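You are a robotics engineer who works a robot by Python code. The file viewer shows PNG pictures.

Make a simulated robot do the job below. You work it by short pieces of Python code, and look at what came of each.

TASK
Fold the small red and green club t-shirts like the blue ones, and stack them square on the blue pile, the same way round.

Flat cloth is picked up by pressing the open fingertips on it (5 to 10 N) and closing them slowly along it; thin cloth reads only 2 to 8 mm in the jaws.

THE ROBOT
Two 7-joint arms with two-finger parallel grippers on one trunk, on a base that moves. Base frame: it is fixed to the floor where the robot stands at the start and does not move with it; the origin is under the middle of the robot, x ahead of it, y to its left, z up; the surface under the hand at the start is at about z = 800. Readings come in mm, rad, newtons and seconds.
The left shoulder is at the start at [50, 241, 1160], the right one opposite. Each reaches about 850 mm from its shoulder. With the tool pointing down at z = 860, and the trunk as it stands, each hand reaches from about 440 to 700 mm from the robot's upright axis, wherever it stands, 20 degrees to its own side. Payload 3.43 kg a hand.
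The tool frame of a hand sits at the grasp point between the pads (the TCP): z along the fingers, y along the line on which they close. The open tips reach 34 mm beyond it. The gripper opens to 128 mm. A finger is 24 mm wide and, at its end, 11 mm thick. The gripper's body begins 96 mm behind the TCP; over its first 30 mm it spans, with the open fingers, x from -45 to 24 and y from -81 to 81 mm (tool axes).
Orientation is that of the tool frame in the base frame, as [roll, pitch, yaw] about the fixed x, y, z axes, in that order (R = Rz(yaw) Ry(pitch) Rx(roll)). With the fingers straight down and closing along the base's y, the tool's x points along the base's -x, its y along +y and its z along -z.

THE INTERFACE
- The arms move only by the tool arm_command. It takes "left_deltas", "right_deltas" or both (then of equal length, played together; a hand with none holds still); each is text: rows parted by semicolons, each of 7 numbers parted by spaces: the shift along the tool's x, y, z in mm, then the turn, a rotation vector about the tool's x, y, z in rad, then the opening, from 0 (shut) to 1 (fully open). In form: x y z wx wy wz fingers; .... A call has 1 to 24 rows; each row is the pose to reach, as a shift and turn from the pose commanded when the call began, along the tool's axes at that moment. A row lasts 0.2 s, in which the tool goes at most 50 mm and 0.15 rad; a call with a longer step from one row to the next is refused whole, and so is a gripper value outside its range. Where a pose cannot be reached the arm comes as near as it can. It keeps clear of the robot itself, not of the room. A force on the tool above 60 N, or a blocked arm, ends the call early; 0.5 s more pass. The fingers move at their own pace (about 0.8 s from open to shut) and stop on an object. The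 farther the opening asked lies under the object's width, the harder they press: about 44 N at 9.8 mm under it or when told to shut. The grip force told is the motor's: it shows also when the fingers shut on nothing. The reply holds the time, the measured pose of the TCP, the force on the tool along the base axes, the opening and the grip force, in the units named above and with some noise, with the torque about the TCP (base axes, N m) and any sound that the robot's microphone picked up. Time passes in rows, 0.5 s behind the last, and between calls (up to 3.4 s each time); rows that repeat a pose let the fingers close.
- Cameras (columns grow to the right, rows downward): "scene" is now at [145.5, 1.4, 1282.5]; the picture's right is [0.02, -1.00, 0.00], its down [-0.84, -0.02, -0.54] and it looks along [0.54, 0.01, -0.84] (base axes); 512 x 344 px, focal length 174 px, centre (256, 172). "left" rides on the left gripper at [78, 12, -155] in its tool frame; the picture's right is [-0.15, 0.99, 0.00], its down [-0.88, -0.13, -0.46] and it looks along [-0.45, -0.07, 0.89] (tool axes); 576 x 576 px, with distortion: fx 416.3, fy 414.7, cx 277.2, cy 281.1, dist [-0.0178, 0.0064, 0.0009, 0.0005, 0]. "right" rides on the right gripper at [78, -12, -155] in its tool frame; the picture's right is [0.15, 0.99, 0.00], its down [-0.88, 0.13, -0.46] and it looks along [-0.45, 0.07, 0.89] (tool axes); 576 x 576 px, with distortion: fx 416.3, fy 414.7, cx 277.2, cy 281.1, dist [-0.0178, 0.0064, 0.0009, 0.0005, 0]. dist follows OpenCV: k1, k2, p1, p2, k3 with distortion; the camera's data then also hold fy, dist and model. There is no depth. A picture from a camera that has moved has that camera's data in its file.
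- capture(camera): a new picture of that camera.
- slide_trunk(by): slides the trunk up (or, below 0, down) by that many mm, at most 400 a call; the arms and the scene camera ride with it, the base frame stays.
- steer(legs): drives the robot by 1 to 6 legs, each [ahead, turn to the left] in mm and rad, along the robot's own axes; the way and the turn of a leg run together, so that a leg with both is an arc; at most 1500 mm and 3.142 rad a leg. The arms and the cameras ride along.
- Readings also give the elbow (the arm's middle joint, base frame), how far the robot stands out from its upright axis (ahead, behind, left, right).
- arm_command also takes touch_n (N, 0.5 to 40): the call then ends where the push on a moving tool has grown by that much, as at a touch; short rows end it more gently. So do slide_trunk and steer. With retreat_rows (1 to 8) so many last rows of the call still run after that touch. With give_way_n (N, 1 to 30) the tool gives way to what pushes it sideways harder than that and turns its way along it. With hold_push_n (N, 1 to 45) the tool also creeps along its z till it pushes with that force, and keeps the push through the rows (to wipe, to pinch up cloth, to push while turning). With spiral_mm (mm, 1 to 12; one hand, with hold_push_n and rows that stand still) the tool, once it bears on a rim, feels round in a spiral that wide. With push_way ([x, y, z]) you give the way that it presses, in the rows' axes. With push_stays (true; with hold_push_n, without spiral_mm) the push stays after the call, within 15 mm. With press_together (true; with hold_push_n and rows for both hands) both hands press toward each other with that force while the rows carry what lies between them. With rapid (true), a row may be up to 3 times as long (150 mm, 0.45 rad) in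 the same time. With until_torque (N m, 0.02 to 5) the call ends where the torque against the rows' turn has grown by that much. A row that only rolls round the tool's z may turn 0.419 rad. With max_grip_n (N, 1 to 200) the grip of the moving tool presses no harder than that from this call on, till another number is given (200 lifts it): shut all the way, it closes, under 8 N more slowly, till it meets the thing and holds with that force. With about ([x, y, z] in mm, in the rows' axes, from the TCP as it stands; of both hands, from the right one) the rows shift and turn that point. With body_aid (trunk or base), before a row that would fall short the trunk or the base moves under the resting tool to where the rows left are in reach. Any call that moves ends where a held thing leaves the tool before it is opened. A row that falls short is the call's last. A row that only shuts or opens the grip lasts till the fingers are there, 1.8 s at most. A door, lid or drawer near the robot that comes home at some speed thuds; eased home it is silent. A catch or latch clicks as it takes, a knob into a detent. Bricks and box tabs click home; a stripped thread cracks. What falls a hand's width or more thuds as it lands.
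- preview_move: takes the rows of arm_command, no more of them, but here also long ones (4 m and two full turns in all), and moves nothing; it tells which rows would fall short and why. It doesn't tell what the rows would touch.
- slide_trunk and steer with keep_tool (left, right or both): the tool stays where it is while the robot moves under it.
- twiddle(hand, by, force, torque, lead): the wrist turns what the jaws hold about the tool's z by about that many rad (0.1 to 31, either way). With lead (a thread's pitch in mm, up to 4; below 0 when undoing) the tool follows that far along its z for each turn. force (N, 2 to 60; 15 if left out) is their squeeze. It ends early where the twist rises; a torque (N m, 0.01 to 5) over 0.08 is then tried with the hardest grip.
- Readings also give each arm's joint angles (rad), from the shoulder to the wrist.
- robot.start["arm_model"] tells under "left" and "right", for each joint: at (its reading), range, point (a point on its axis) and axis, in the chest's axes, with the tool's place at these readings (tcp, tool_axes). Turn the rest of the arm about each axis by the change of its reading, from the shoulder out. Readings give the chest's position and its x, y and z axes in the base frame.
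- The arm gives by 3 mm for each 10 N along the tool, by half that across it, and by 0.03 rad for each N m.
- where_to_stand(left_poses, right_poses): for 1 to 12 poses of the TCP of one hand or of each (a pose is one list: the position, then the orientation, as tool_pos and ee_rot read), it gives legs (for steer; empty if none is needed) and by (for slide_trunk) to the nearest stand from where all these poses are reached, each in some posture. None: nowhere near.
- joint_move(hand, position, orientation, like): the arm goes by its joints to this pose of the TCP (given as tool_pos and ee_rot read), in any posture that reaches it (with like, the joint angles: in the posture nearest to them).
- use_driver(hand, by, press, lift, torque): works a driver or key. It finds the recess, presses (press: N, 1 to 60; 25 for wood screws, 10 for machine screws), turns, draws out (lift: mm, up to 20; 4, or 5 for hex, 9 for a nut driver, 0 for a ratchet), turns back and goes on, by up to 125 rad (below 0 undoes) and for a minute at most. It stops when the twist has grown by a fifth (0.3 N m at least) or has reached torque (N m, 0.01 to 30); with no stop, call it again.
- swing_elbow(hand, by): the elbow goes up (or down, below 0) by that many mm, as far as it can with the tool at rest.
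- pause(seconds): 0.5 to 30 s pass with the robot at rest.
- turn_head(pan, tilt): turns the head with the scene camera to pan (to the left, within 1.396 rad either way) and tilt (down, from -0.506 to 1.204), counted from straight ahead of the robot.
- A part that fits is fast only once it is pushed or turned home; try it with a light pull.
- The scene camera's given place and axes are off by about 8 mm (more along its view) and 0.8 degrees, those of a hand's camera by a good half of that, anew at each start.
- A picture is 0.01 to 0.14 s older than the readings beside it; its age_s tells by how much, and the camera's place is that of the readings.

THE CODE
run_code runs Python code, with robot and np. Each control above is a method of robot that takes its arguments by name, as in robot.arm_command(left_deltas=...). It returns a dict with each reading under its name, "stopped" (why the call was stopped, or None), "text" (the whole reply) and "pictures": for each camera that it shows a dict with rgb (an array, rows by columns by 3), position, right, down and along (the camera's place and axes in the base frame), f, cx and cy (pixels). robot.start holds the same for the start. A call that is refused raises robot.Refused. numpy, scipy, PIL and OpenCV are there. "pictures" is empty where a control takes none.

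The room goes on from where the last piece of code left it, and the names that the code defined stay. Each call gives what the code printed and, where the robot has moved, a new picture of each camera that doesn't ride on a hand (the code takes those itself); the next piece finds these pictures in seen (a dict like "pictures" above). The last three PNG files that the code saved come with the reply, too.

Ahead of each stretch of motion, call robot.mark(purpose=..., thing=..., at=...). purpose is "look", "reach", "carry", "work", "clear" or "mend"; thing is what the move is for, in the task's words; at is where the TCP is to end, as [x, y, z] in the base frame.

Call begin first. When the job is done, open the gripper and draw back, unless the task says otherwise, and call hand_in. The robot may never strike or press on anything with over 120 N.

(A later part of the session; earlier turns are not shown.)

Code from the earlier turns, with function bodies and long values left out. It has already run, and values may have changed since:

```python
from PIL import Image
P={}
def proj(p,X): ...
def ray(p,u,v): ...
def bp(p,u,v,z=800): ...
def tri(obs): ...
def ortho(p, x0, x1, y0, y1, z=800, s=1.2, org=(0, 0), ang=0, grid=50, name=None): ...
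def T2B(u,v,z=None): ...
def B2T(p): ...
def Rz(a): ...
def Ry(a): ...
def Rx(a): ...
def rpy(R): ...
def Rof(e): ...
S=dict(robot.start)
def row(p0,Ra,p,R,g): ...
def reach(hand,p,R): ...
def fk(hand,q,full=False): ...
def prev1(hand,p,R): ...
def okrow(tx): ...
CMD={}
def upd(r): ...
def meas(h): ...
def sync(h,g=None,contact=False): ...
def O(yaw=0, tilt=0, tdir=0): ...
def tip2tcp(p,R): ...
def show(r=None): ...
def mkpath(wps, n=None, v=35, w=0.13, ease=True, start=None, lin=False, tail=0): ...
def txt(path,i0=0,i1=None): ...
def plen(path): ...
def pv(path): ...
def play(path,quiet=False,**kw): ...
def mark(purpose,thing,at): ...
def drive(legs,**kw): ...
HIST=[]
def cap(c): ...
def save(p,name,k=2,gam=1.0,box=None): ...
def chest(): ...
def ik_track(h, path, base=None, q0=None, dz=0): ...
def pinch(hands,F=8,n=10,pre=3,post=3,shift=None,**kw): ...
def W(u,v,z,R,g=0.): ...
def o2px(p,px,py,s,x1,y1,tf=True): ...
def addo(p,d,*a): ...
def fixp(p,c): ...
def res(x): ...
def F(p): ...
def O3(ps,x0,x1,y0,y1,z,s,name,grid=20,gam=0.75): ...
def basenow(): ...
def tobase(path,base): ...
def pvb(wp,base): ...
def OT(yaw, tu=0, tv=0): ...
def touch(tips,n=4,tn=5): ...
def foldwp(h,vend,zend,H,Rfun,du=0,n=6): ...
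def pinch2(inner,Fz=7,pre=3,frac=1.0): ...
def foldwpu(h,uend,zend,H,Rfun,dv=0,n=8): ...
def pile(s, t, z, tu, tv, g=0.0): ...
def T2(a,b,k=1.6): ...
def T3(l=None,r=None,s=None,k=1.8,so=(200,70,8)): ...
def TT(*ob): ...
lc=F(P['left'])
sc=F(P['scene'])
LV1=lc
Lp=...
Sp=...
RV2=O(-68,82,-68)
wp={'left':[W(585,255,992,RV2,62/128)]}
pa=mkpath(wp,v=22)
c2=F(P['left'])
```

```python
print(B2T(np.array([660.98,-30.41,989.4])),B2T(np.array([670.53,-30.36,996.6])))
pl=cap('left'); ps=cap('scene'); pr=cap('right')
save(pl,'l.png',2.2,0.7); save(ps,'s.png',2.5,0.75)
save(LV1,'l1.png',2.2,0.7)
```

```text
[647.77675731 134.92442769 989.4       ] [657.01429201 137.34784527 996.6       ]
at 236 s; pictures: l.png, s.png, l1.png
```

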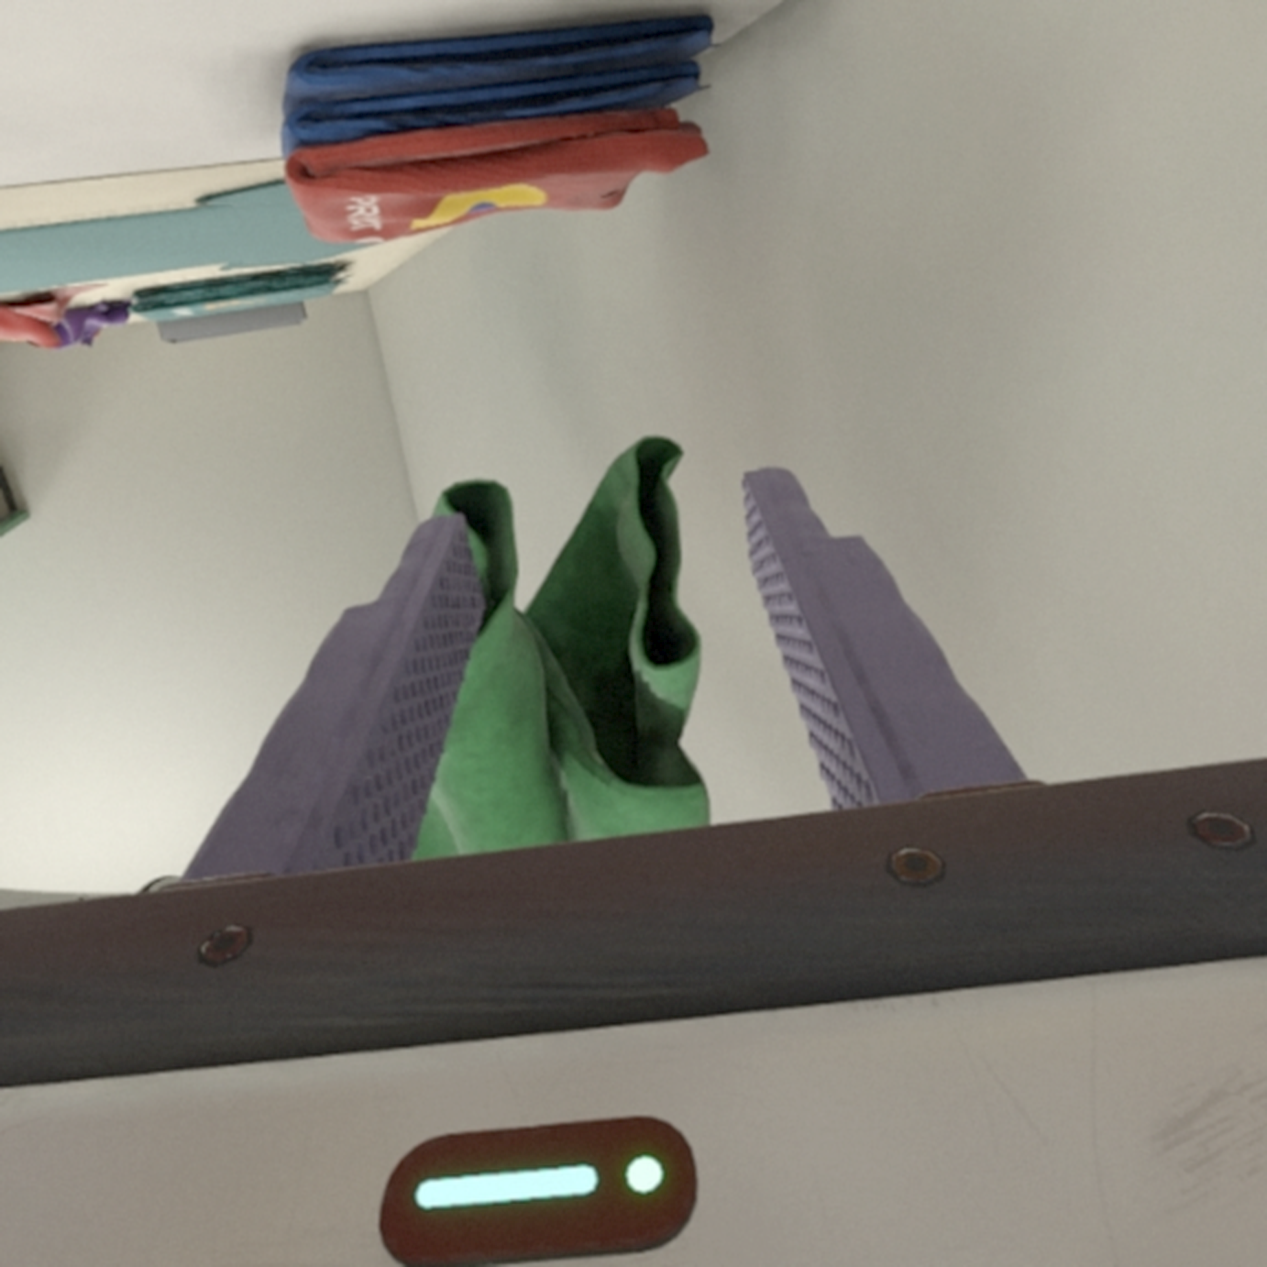

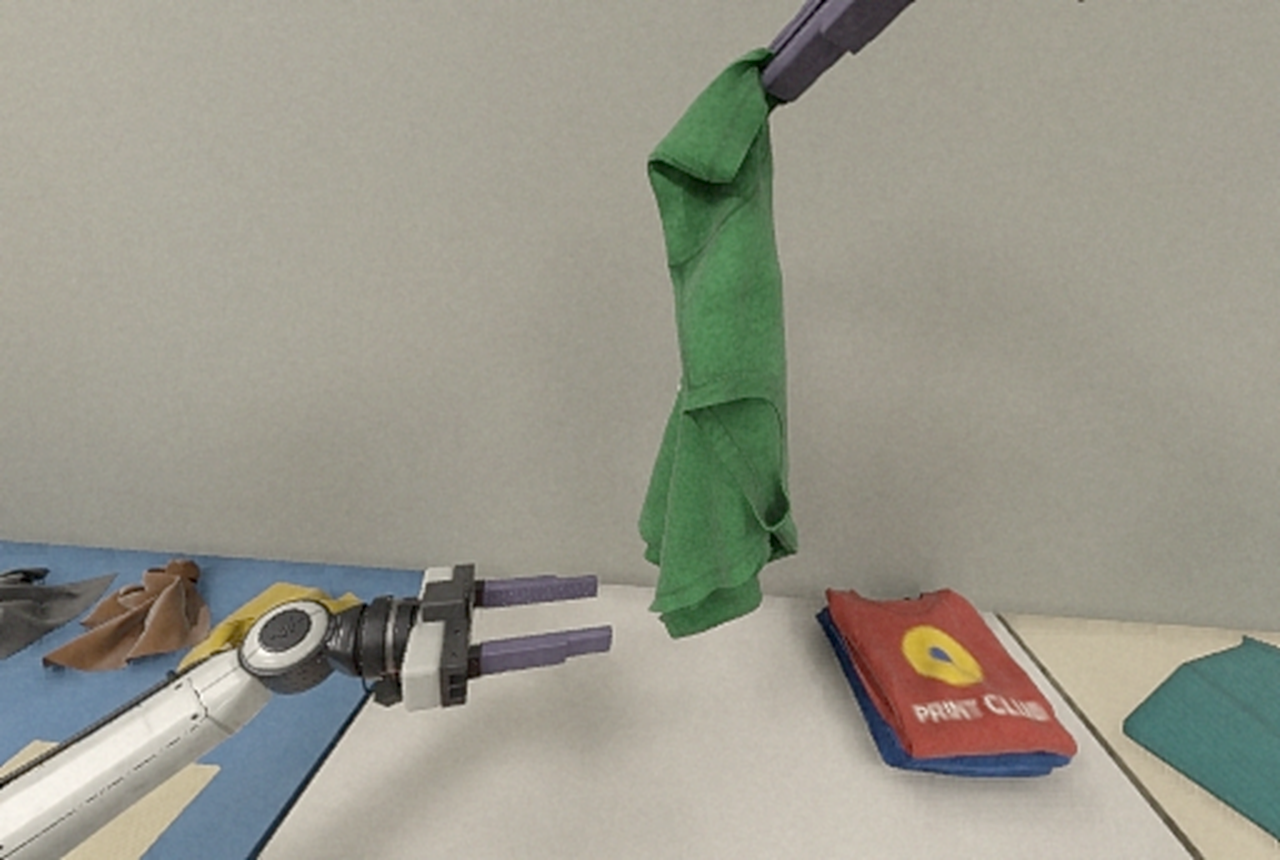

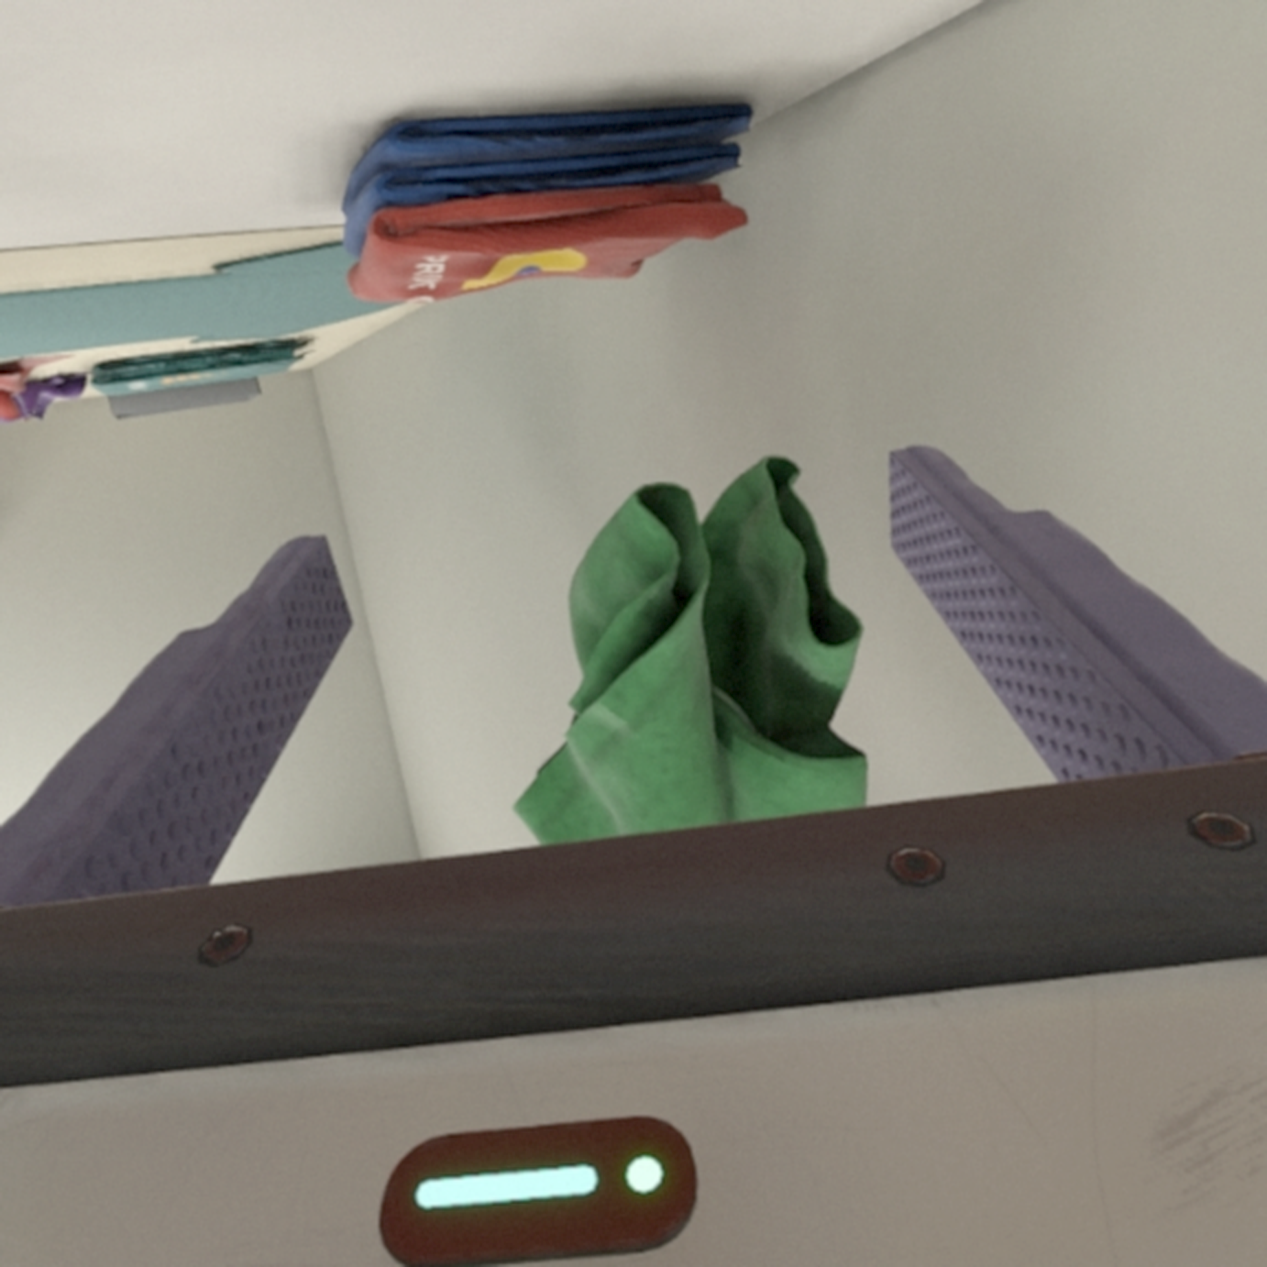

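```python
c2=F(pl)
print('cams',B2T(np.array(LV1['position'])).round(0),B2T(np.array(c2['position'])).round(0))
pts={}
for nm,a,b in [('tip',(775,458),(655,438)),('curl',(799,472),(683,453)),('near',(665,485),(475,481)),('f1',(862,628),(699,640)),('f1b',(840,645),(668,666)),('f2',(866,757),(706,790)),('mid',(803,565),(654,558))]:
    r=tri([(LV1,a[0]/2.2,a[1]/2.2),(c2,b[0]/2.2,b[1]/2.2)])
    pts[nm]=r[0]; print(nm,B2T(r[0]).round(0),r[1])
from PIL import ImageDraw
cs=F(ps)
box=(230,120,350,280);k=7
I=Image.fromarray(ps['rgb'][box[1]:box[3],box[0]:box[2]]).resize(((box[2]-box[0])*k,(box[3]-box[1])*k),Image.BICUBIC).point(lambda v:int(255*(v/255)**0.7))
d=ImageDraw.Draw(I)
for nm,X in pts.items():
    u,v=proj(cs,X); u=(u+.5-box[0])*k; v=(v+.5-box[1])*k
    d.ellipse([u-4,v-4,u+4,v+4],outline='red'); d.text((u+6,v),nm,fill='red')
I.save('s.png')
save(pr,'r.png',1.8,0.7)
save(pl,'l.png',5,0.55,box=(170,180,360,400))
```

```text
cams [428. 443. 950.] [520. 448. 942.]
tip [648. 135. 989.] [array([-0.1, -0.1]), array([0.1, 0.2])]
curl [657. 137. 997.] [array([-0.1, -0.2]), array([0.1, 0.3])]
near [570. 182. 984.] [array([-0.2, -0.7]), array([0.3, 0.8])]
f1 [ 624.  208. 1042.] [array([-0.4, -0.8]), array([0.4, 0.9])]
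f1b [ 610.  213. 1044.] [array([0.1, 0.3]), array([-0.1, -0.3])]
f2 [ 616.  214. 1086.] [array([0.7, 1.4]), array([-0.6, -1.6])]
mid [ 625.  177. 1023.] [array([-0.6, -1.7]), array([0.6, 1.9])]
at 236 s; pictures: s.png, r.png, l.png
```

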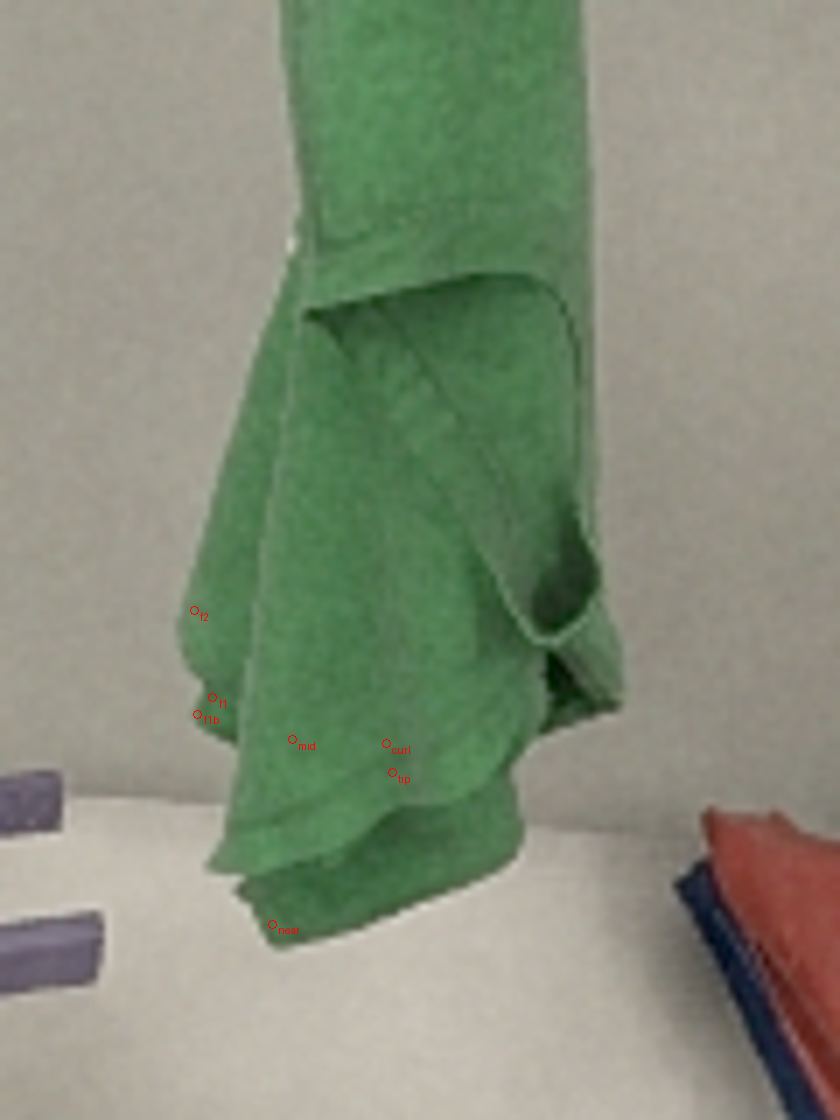

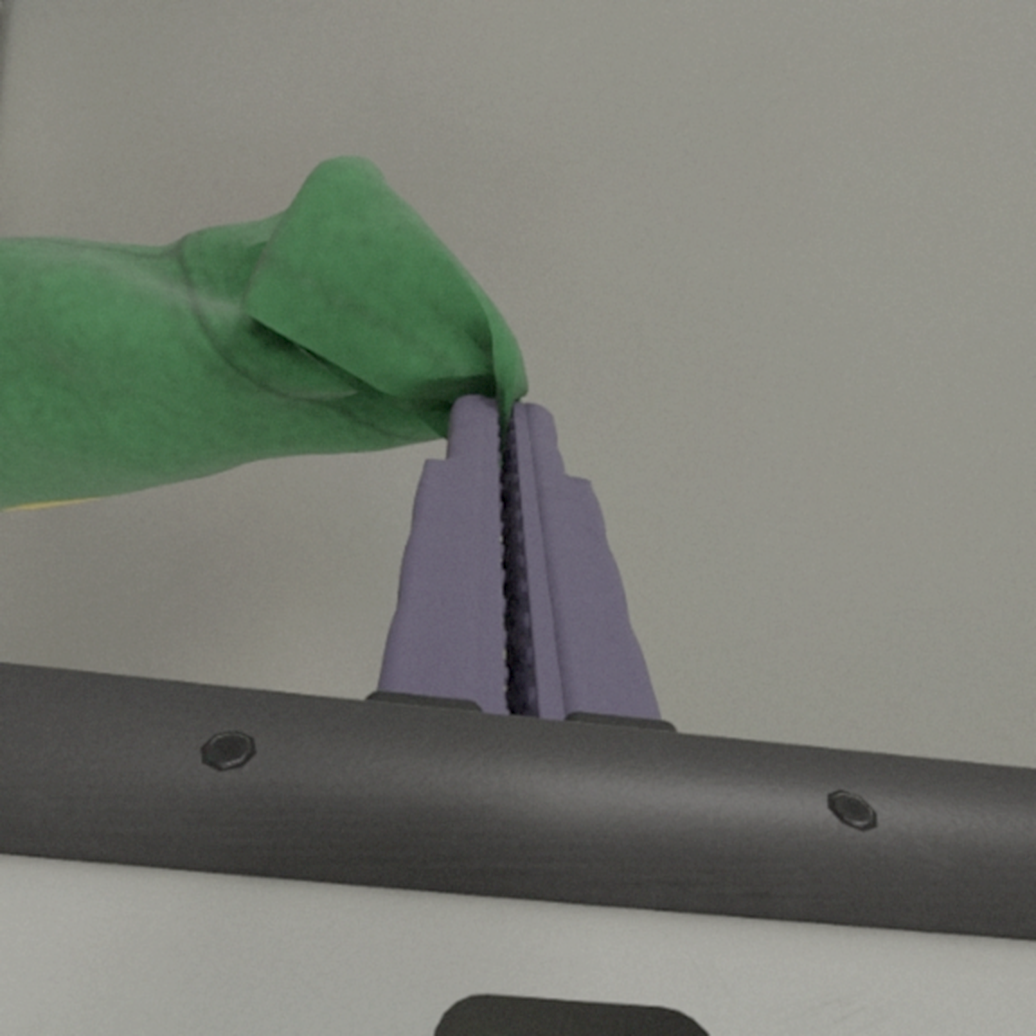

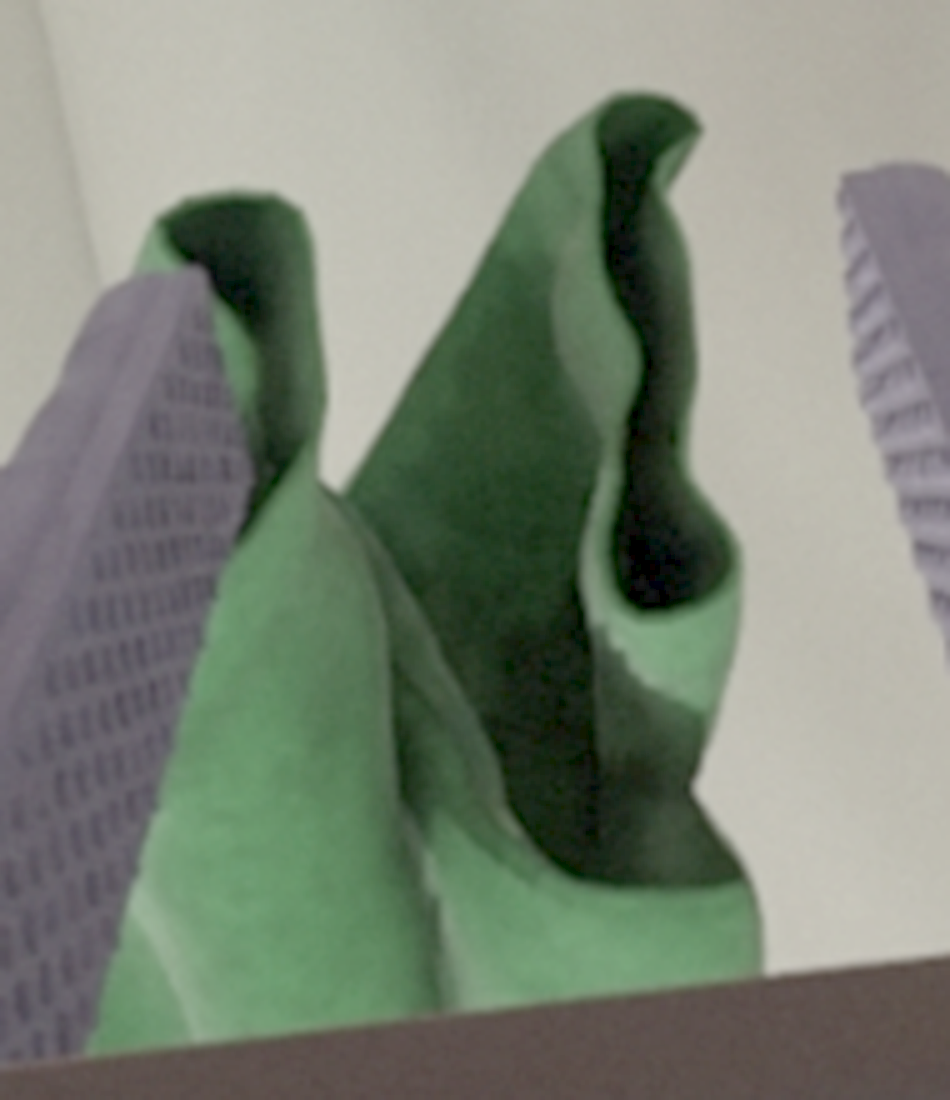

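```python
def avg(c,n=8):
    ps_=[robot.capture(camera=c)['pictures'][c] for _ in range(n)]
    p=dict(ps_[-1]); p['rgb']=np.mean([q['rgb'].astype(float) for q in ps_],0).round().astype(np.uint8); p['cam']=c; p['t']=S['time']; return p
pa=avg('scene',10); pb=avg('left',6)
def enh(p,box,k,name,lo=1,hi=99.5,gam=0.8):
    a=p['rgb'][box[1]:box[3],box[0]:box[2]].astype(float)
    g=(a[...,1]>a[...,0]+8)
    Y=a[...,1]; l,h=np.percentile(Y[g],[lo,hi])
    b=np.clip((a-l*0.6)/(h-l*0.6),0,1)**gam*255
    Image.fromarray(b.astype(np.uint8)).resize((int(a.shape[1]*k),int(a.shape[0]*k)),Image.BICUBIC).save(name)
enh(pa,(235,5,345,265),5.5,'s.png',gam=1.1)
enh(pb,(170,185,345,400),5.5,'l.png',gam=0.6)
enh(LV1,(220,195,410,395),5.5,'l1.png',gam=0.6)
print([(i,p['cam'],round(p['t'])) for i,p in enumerate(HIST)])
print(B2T(np.array(F(pa)['position'])))
```

```text
[(0, 'scene', 7), (1, 'left', 7), (2, 'right', 7), (3, 'scene', 11), (4, 'left', 11), (5, 'right', 11), (6, 'left', 37), (7, 'right', 37), (8, 'scene', 42), (9, 'left', 42), (10, 'right', 42), (11, 'scene', 49), (12, 'left', 49), (13, 'right', 49), (14, 'scene', 54), (15, 'left', 54), (16, 'right', 54), (17, 'scene', 58), (18, 'left', 58), (19, 'right', 58), (20, 'scene', 62), (21, 'left', 62), (22, 'scene', 65), (23, 'left', 65), (24, 'left', 68), (25, 'scene', 72), (26, 'left', 72), (27, 'scene', 75), (28, 'left', 75), (29, 'right', 75), (30, 'scene', 81), (31, 'left', 81), (32, 'right', 81), (33, 'scene', 85), (34, 'left', 85), (35, 'right', 85), (36, 'scene', 89), (37, 'right', 89), (38, 'scene', 94), (39, 'left', 94), (40, 'right', 94), (41, 'scene', 98), (42, 'left', 98), (43, 'right', 98), (44, 'scene', 102), (45, 'left', 102), (46, 'right', 102), (47, 'scene', 106), (48, 'left', 106), (49, 'right', 106), (50, 'scene',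 110), (51, 'left', 110), (52, 'right', 110), (53, 'scene', 115), (54, 'left', 115), (55, 'right', 115), (56, 'scene', 119), (57, 'left', 119), (58, 'right', 119), (59, 'left', 121), (60, 'scene', 125), (61, 'left', 125), (62, 'scene', 133), (63, 'left', 133), (64, 'right', 133), (65, 'scene', 138), (66, 'left', 138), (67, 'right', 138), (68, 'scene', 142), (69, 'left', 142), (70, 'right', 142), (71, 'scene', 145), (72, 'left', 145), (73, 'right', 145), (74, 'scene', 153), (75, 'left', 153), (76, 'right', 153), (77, 'scene', 162), (78, 'left', 162), (79, 'right', 162), (80, 'left', 164), (81, 'right', 164), (82, 'scene', 172), (83, 'left', 172), (84, 'right', 172), (85, 'scene', 175), (86, 'left', 175), (87, 'right', 175), (88, 'scene', 179), (89, 'scene', 185), (90, 'left', 185), (91, 'right', 185), (92, 'scene', 193), (93, 'left', 193), (94, 'right', 193), (95, 'scene', 204), (96, 'left', 204), (97, 'right', 204), (98, 'left', 207), (99, 'scene', 210), (100, 'left', 210), (101, 'right', 210), (102, 'right', 212), (103, 'right', 218), (104, 'scene', 223), (105, 'left', 223), (106, 'right', 223), (107, 'scene', 229), (108, 'left', 229), (109, 'right', 229), (110, 'scene', 235), (111, 'left', 235), (112, 'scene', 236), (113, 'left', 236), (114, 'left', 236), (115, 'scene', 236), (116, 'right', 236)]
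[ 242.40426756  178.18223264 1344.8171654 ]
at 236 s; pictures: s.png, l.png, l1.png
```

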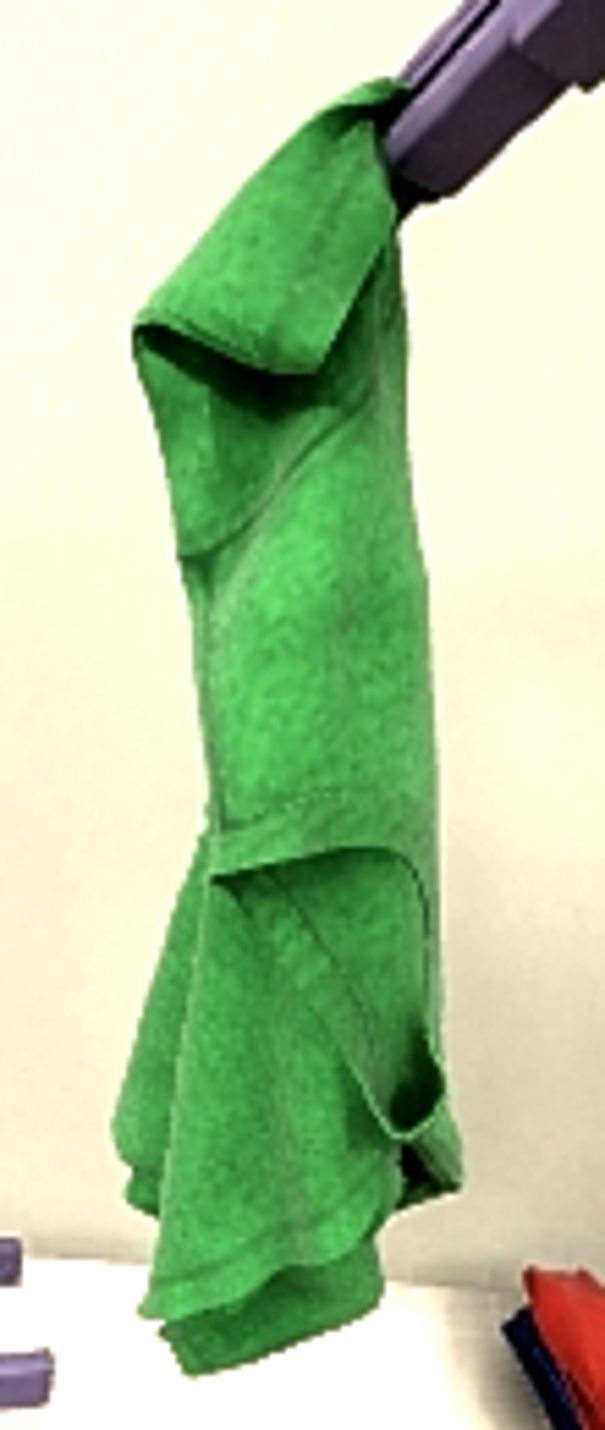

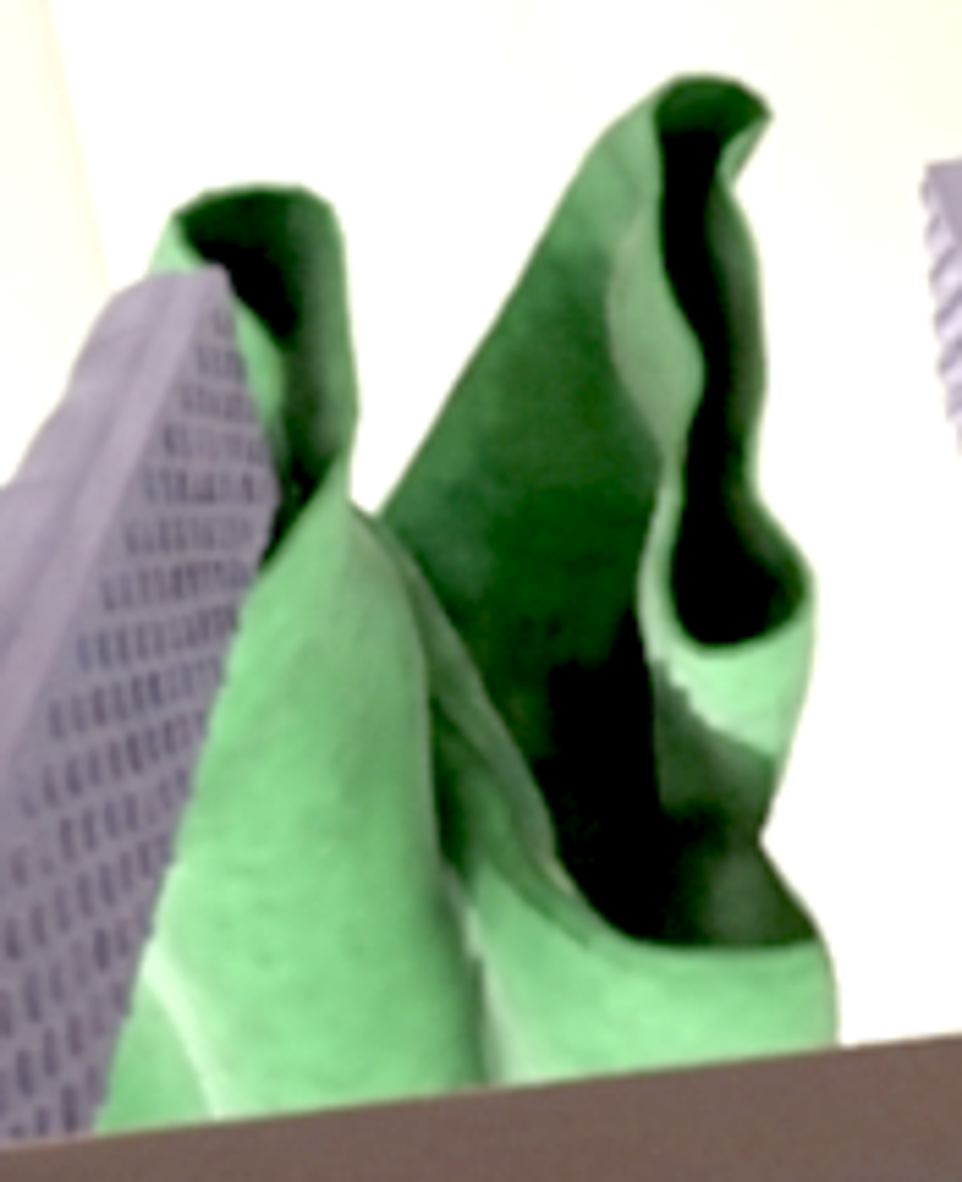

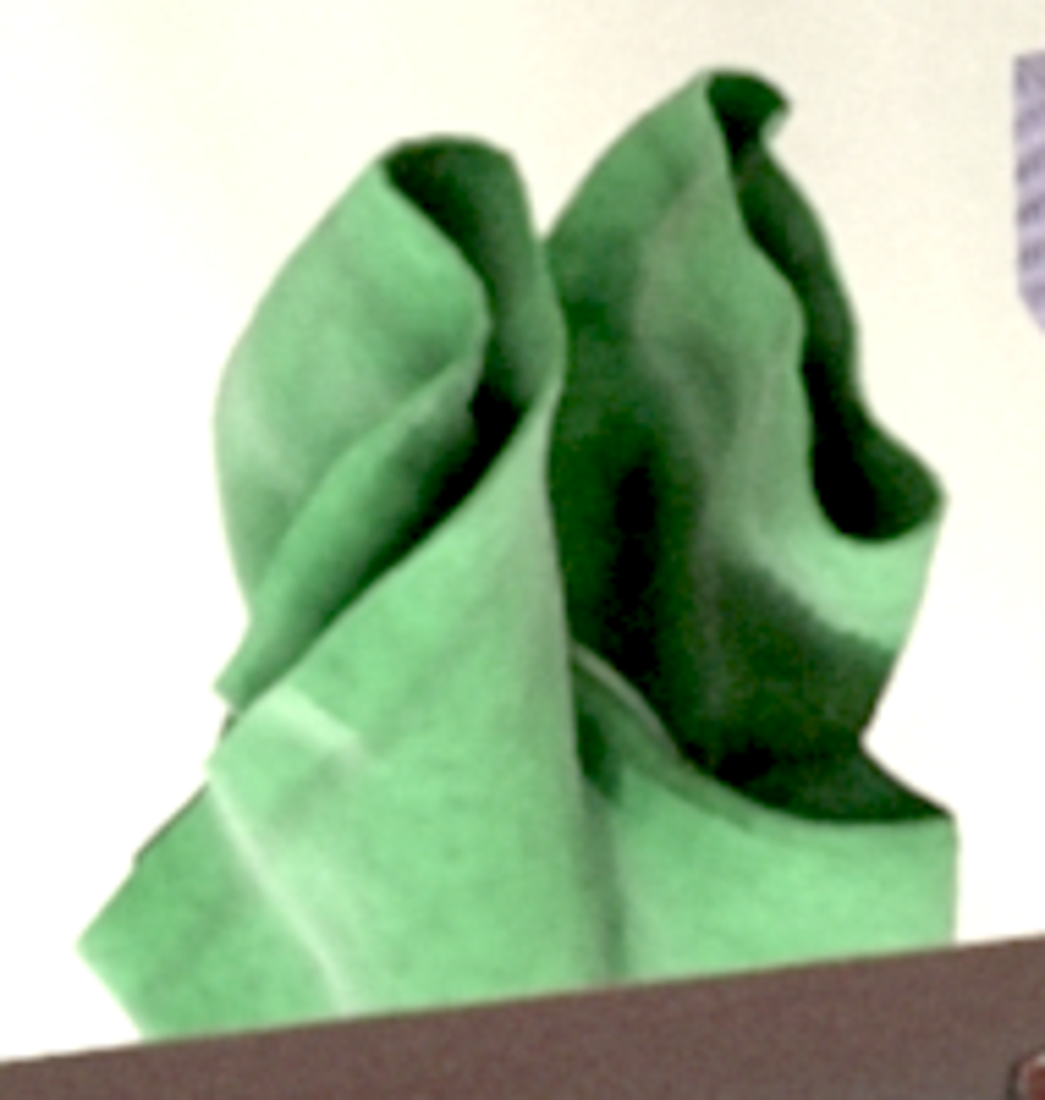

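```python
def sheet(idx,name,k=1.0,gam=0.7,cols=3):
    Is=[]
    for i in idx:
        a=HIST[i]['rgb']; I=Image.fromarray(a); kk=k*(576/a.shape[1] if HIST[i]['cam']!='scene' else 576/512)
        Is.append(I.resize((int(a.shape[1]*kk),int(a.shape[0]*kk)),Image.LANCZOS))
    w=max(i.width for i in Is);h=max(i.height for i in Is)
    I=Image.new('RGB',(w*cols,h*((len(Is)+cols-1)//cols)))
    for n,i in enumerate(Is): I.paste(i,((n%cols)*w,(n//cols)*h))
    I.point(lambda v:int(255*(v/255)**gam)).save(name)
sheet([99,100,101,102,103,106],'a.png')
sheet([104,107,110,105,108,111],'b.png')
O3([HIST[3]],250,850,-100,600,803,1.6,'c.png',grid=50)
```

```text
at 236 s; pictures: a.png, b.png, c.png
```

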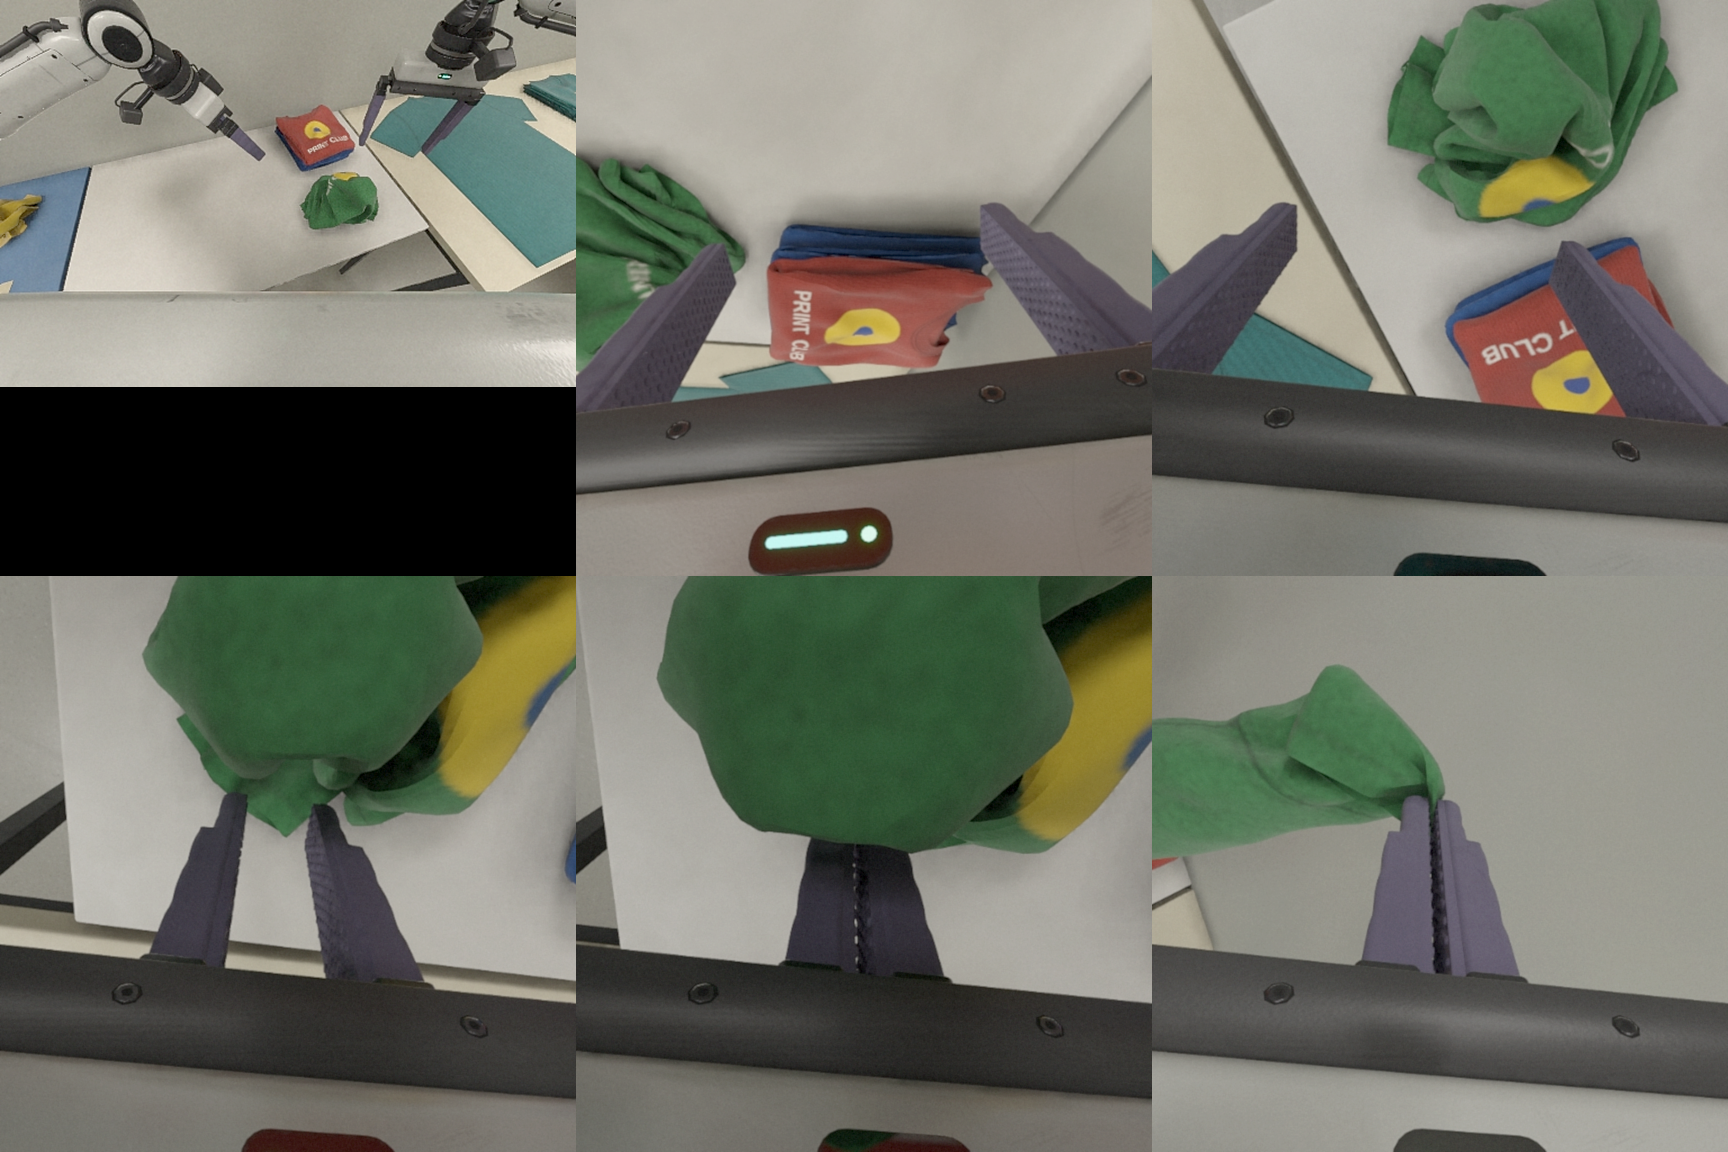

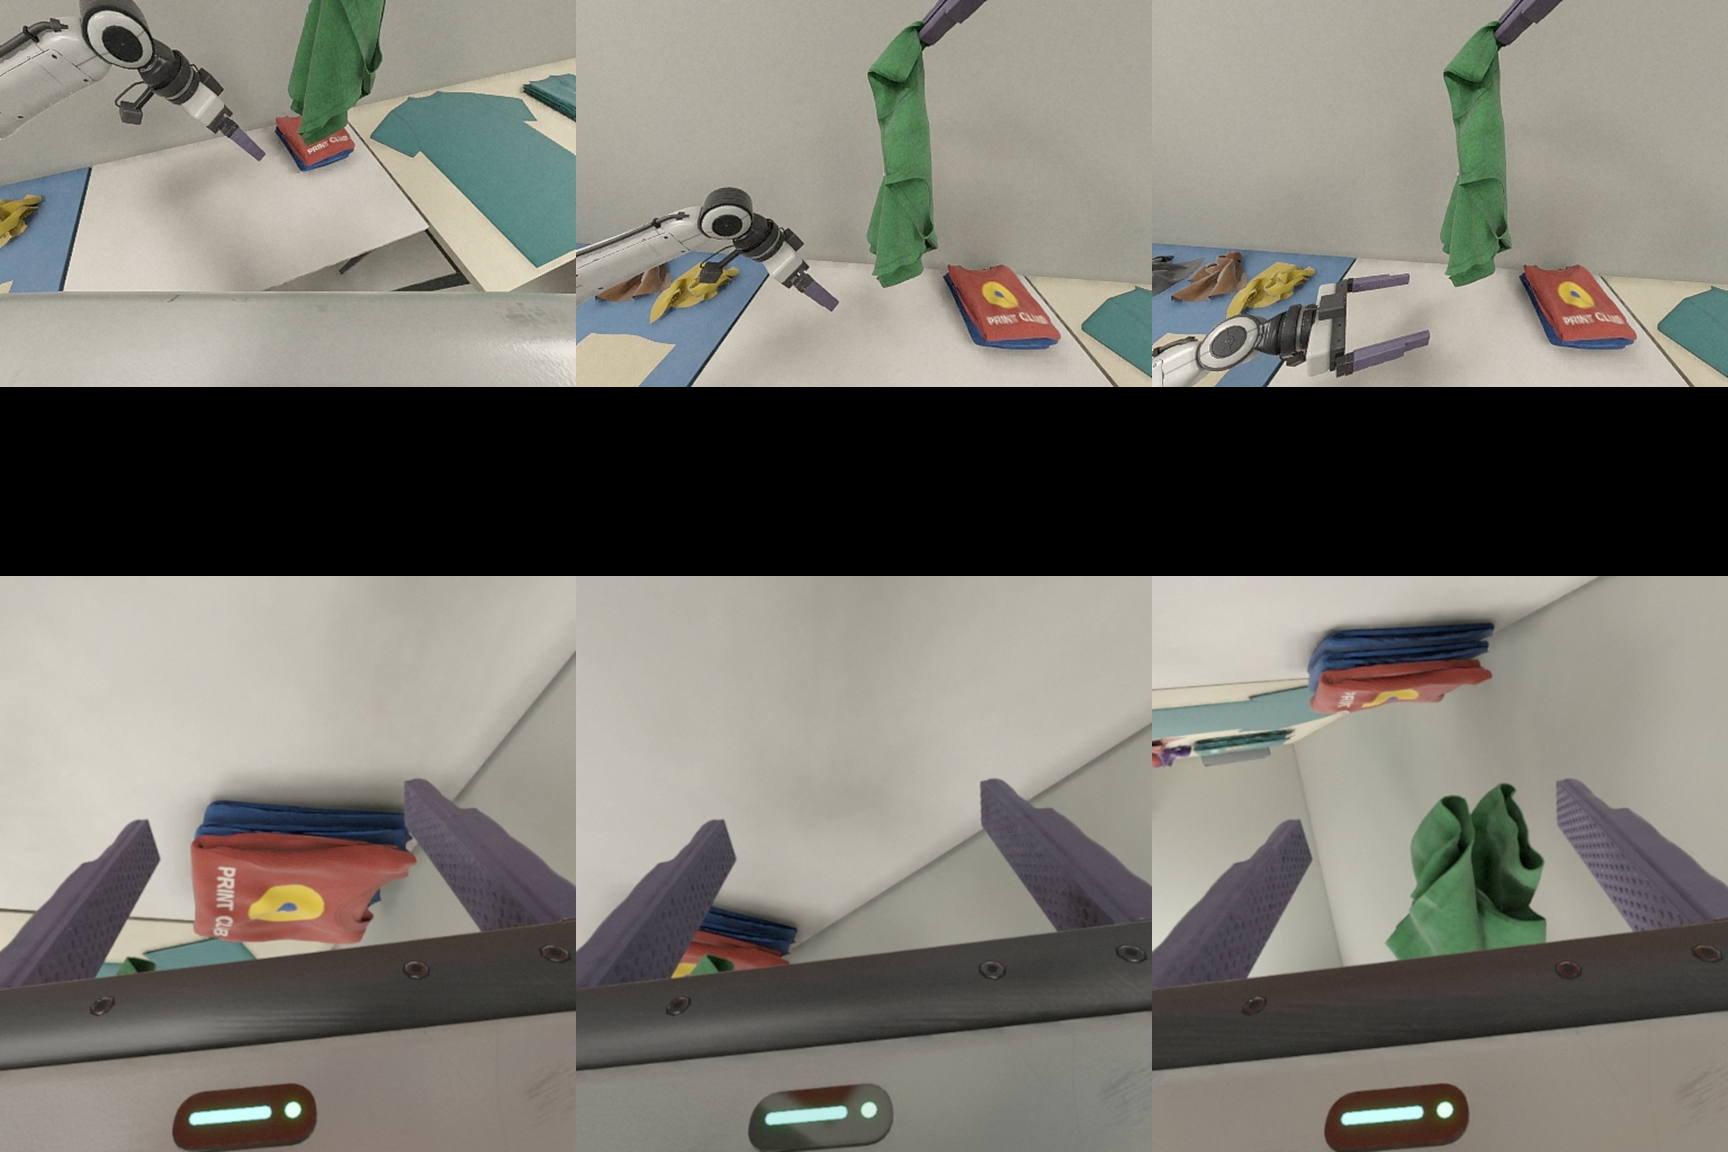

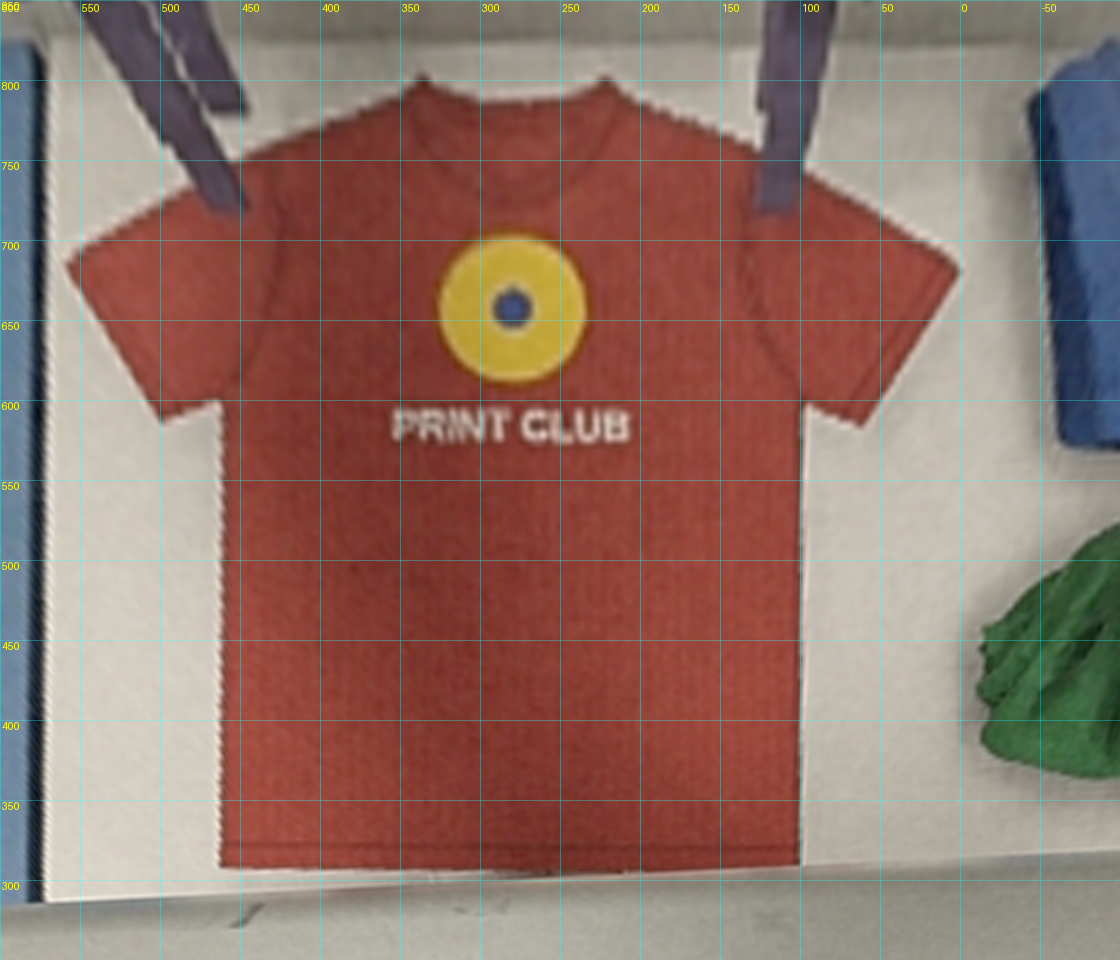

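```python
cs=F(pa); c2=F(pb)
def z1(x,y): return (LV1,220+x/5.5-.5,195+y/5.5-.5)
def z2(x,y): return (c2,170+x/5.5-.5,185+y/5.5-.5)
def zs(x,y): return (cs,235+x/5.5-.5,5+y/5.5-.5)
for nm,obs in [('corner12',[z1(385,165),z2(178,215)]),('corner12s',[z1(385,165),z2(178,215),zs(190,1375)]),('b',[z1(512,152),z2(328,198)]),('bs',[z1(512,152),z2(328,198),zs(190,1375)]),('c',[z1(558,390),z2(352,450)]),('cs',[z1(558,390),z2(352,450),zs(160,1330)]),('side',[z1(215,400),zs(380,1300)]),('mid',[z1(80,945),zs(140,1310)]),('mid2',[z1(210,770),zs(140,1310)]),('mid3',[z1(80,945),zs(400,1140)])]:
    X,e=tri(obs); print(nm,B2T(X).round(0),e)
am=robot.start['arm_model']['left']; print(am.keys() if hasattr(am,'keys') else am)
print(am)
print(S['text'][-900:])
```

```text
corner12 [561. 179. 986.] [array([-0.1, -0.4]), array([0.2, 0.5])]
corner12s [561. 180. 985.] [array([-0.2, -0.6]), array([-0.3,  0.4]), array([-0. , -0.2])]
b [579. 182. 987.] [array([-0.2, -0.5]), array([0.2, 0.6])]
bs [574. 184. 984.] [array([-5.3, -4.1]), array([-7.2, -2.9]), array([-1.2, -4. ])]
c [ 573.  195. 1015.] [array([-0.6, -1.9]), array([0.7, 2.1])]
cs [ 569.  197. 1012.] [array([-4.4, -5. ]), array([-5.4, -0.8]), array([-1.1, -3.1])]
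side [ 566.   99. 1030.] [array([1.3, 0.7]), array([0.2, 0.5])]
mid [ 502.  196. 1074.] [array([7.6, 4.9]), array([1.3, 3. ])]
mid2 [ 521.  198. 1056.] [array([6.4, 4.2]), array([1. , 2.4])]
mid3 [ 533.  101. 1125.] [array([10.8,  7.5]), array([3.2, 5.7])]
dict_keys(['at', 'range', 'point', 'axis', 'slides', 'tcp', 'tool_axes'])
{'at': [2.17765, 0.70564, -1.54217, 1.95983, 2.16735, -1.77081, 1.32121], 'range': [[-1.15192, 2.96706], [-0.40143, 2.56563], [-2.56563, 2.56563], [0.03491, 2.51327], [-2.86234, 2.86234], [-2.00713, 2.00713], [-3.00197, 3.00197]], 'point': [[50.0, 176.8, 0.0], [50.0, 241.2, 0.0], [108.1, 301.5, 40.4], [254.2, 427.0, 142.4], [292.7, 342.0, 172.6], [341.8, 148.2, 213.2], [341.8, 148.2, 158.2]], 'axis': [[0.0, -1.0, 0.0], [-0.5703, 0.0, 0.8215], [-0.6253, -0.6486, -0.4341], [0.5853, -0.0218, -0.8105], [-0.2404, 0.95, -0.1992], [-0.9694, -0.2454, -0.0003], [-0.0004, 0.0005, 1.0]], 'slides': [False, False, False, False, False, False, False], 'tcp': [341.9, 148.1, -22.8], 'tool_axes': [[-1.0, 0.0017, -0.0004], [0.0017, 1.0, -0.0005], [0.0004, -0.0005, -1.0]]}
ee_rot: [-3.133, 1.435, 1.709]
left_wrist_force: [-2.5, 5.1, -0.8]
left_moment: [-0.03, -0.36, 0.45]
left_finger_gap: 62.2
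left_grasp_force: 0.1
left_joint angles: [0.675, 0.845, -0.796, 1.782, 2.224, -0.682, -1.187]
left_elbow: [376.0, 571.0, 1001.0]
right_tool_pos: [561.1, -29.6, 1450.2]
right_ee_rot: [1.955, -0.257, 1.78]
right_wrist_force: [-0.7, 1.4, -1.4]
right_moment: [-0.2, -0.12, -0.33]
right_finger_gap: 2.8
right_grasp_force: 43.8
right_joint angles: [2.433, 0.724, -1.307, 1.705, -1.539, 1.325, -0.543]
right_elbow: [266.0, -318.0, 1351.0]
left joints allow a turn about the tool's z of: [1.92, -4.538]
trunk travel left (down, up): [-332.0, 69.0]
robot x, y, heading: [122.8, 138.3, -0.13]
stands out: [550.0, 280.0, 540.0, 500.0]
chest position: [120.0, 137.6, 1161.2]
chest axes: [[0.991, -0.1335, -0.0002], [0.1335, 0.991, 0.0], [0.0002, -0.0001, 1.0]]
head pan, tilt: [0.002, 0.4]
at 236 s; pictures: none, as the robot has not moved
```

```python
def Odir(d,xhint):
    z=np.array(d,float); z/=np.linalg.norm(z); x=np.array(xhint,float); x-=z*(x@z); x/=np.linalg.norm(x)
    return np.stack([x,np.cross(z,x),z],1)
print(CMD['left'][1].round(2), CMD['right'][1].round(2))
RG=O(-82,119,-82); print(RG.round(2))
Rr=CMD['right'][1]; tr=CMD['right'][0]+34*Rr[:,2]
tg=np.array([569,164,1007.6+60]); pre=tg-60*RG[:,2]; print(pre)
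p1=mkpath({'left':[W(*pre,RG,50/128)],'right':[W(tr[0],tr[1],tr[2]+60,Rr,0)]},v=20)
pv(p1)
for z,tu,tv in [(1400,30,-40),(1400,20,-20),(1350,40,-30),(1420,45,-45)]:
    RH=OT(-90,tu,tv)
    pp=mkpath({'left':[W(*pre,RG,50/128),W(*tg,RG,0),W(570,260,1220,OT(-90,15,-80),0),W(580,330,z,RH,0)]})
    print(z,tu,tv); pv(pp)
```

```text
[[-0.05  0.93  0.37]
 [ 0.13  0.37 -0.92]
 [-0.99 -0.   -0.14]] [[-0.43  0.44  0.79]
 [ 0.87 -0.05  0.5 ]
 [ 0.26  0.9  -0.36]]
[[ 0.07  0.99  0.12]
 [-0.48  0.14 -0.87]
 [-0.87  0.    0.48]]
[ 561.69658779  215.9664781  1038.51142279]
8 rows: every row is in reach
1400 30 -40
21 rows: every row is in reach
1400 20 -20
23 rows: every row is in reach
1350 40 -30
23 rows: every row is in reach
1420 45 -45
21 rows: every row is in reach
at 236 s; pictures: scene
```

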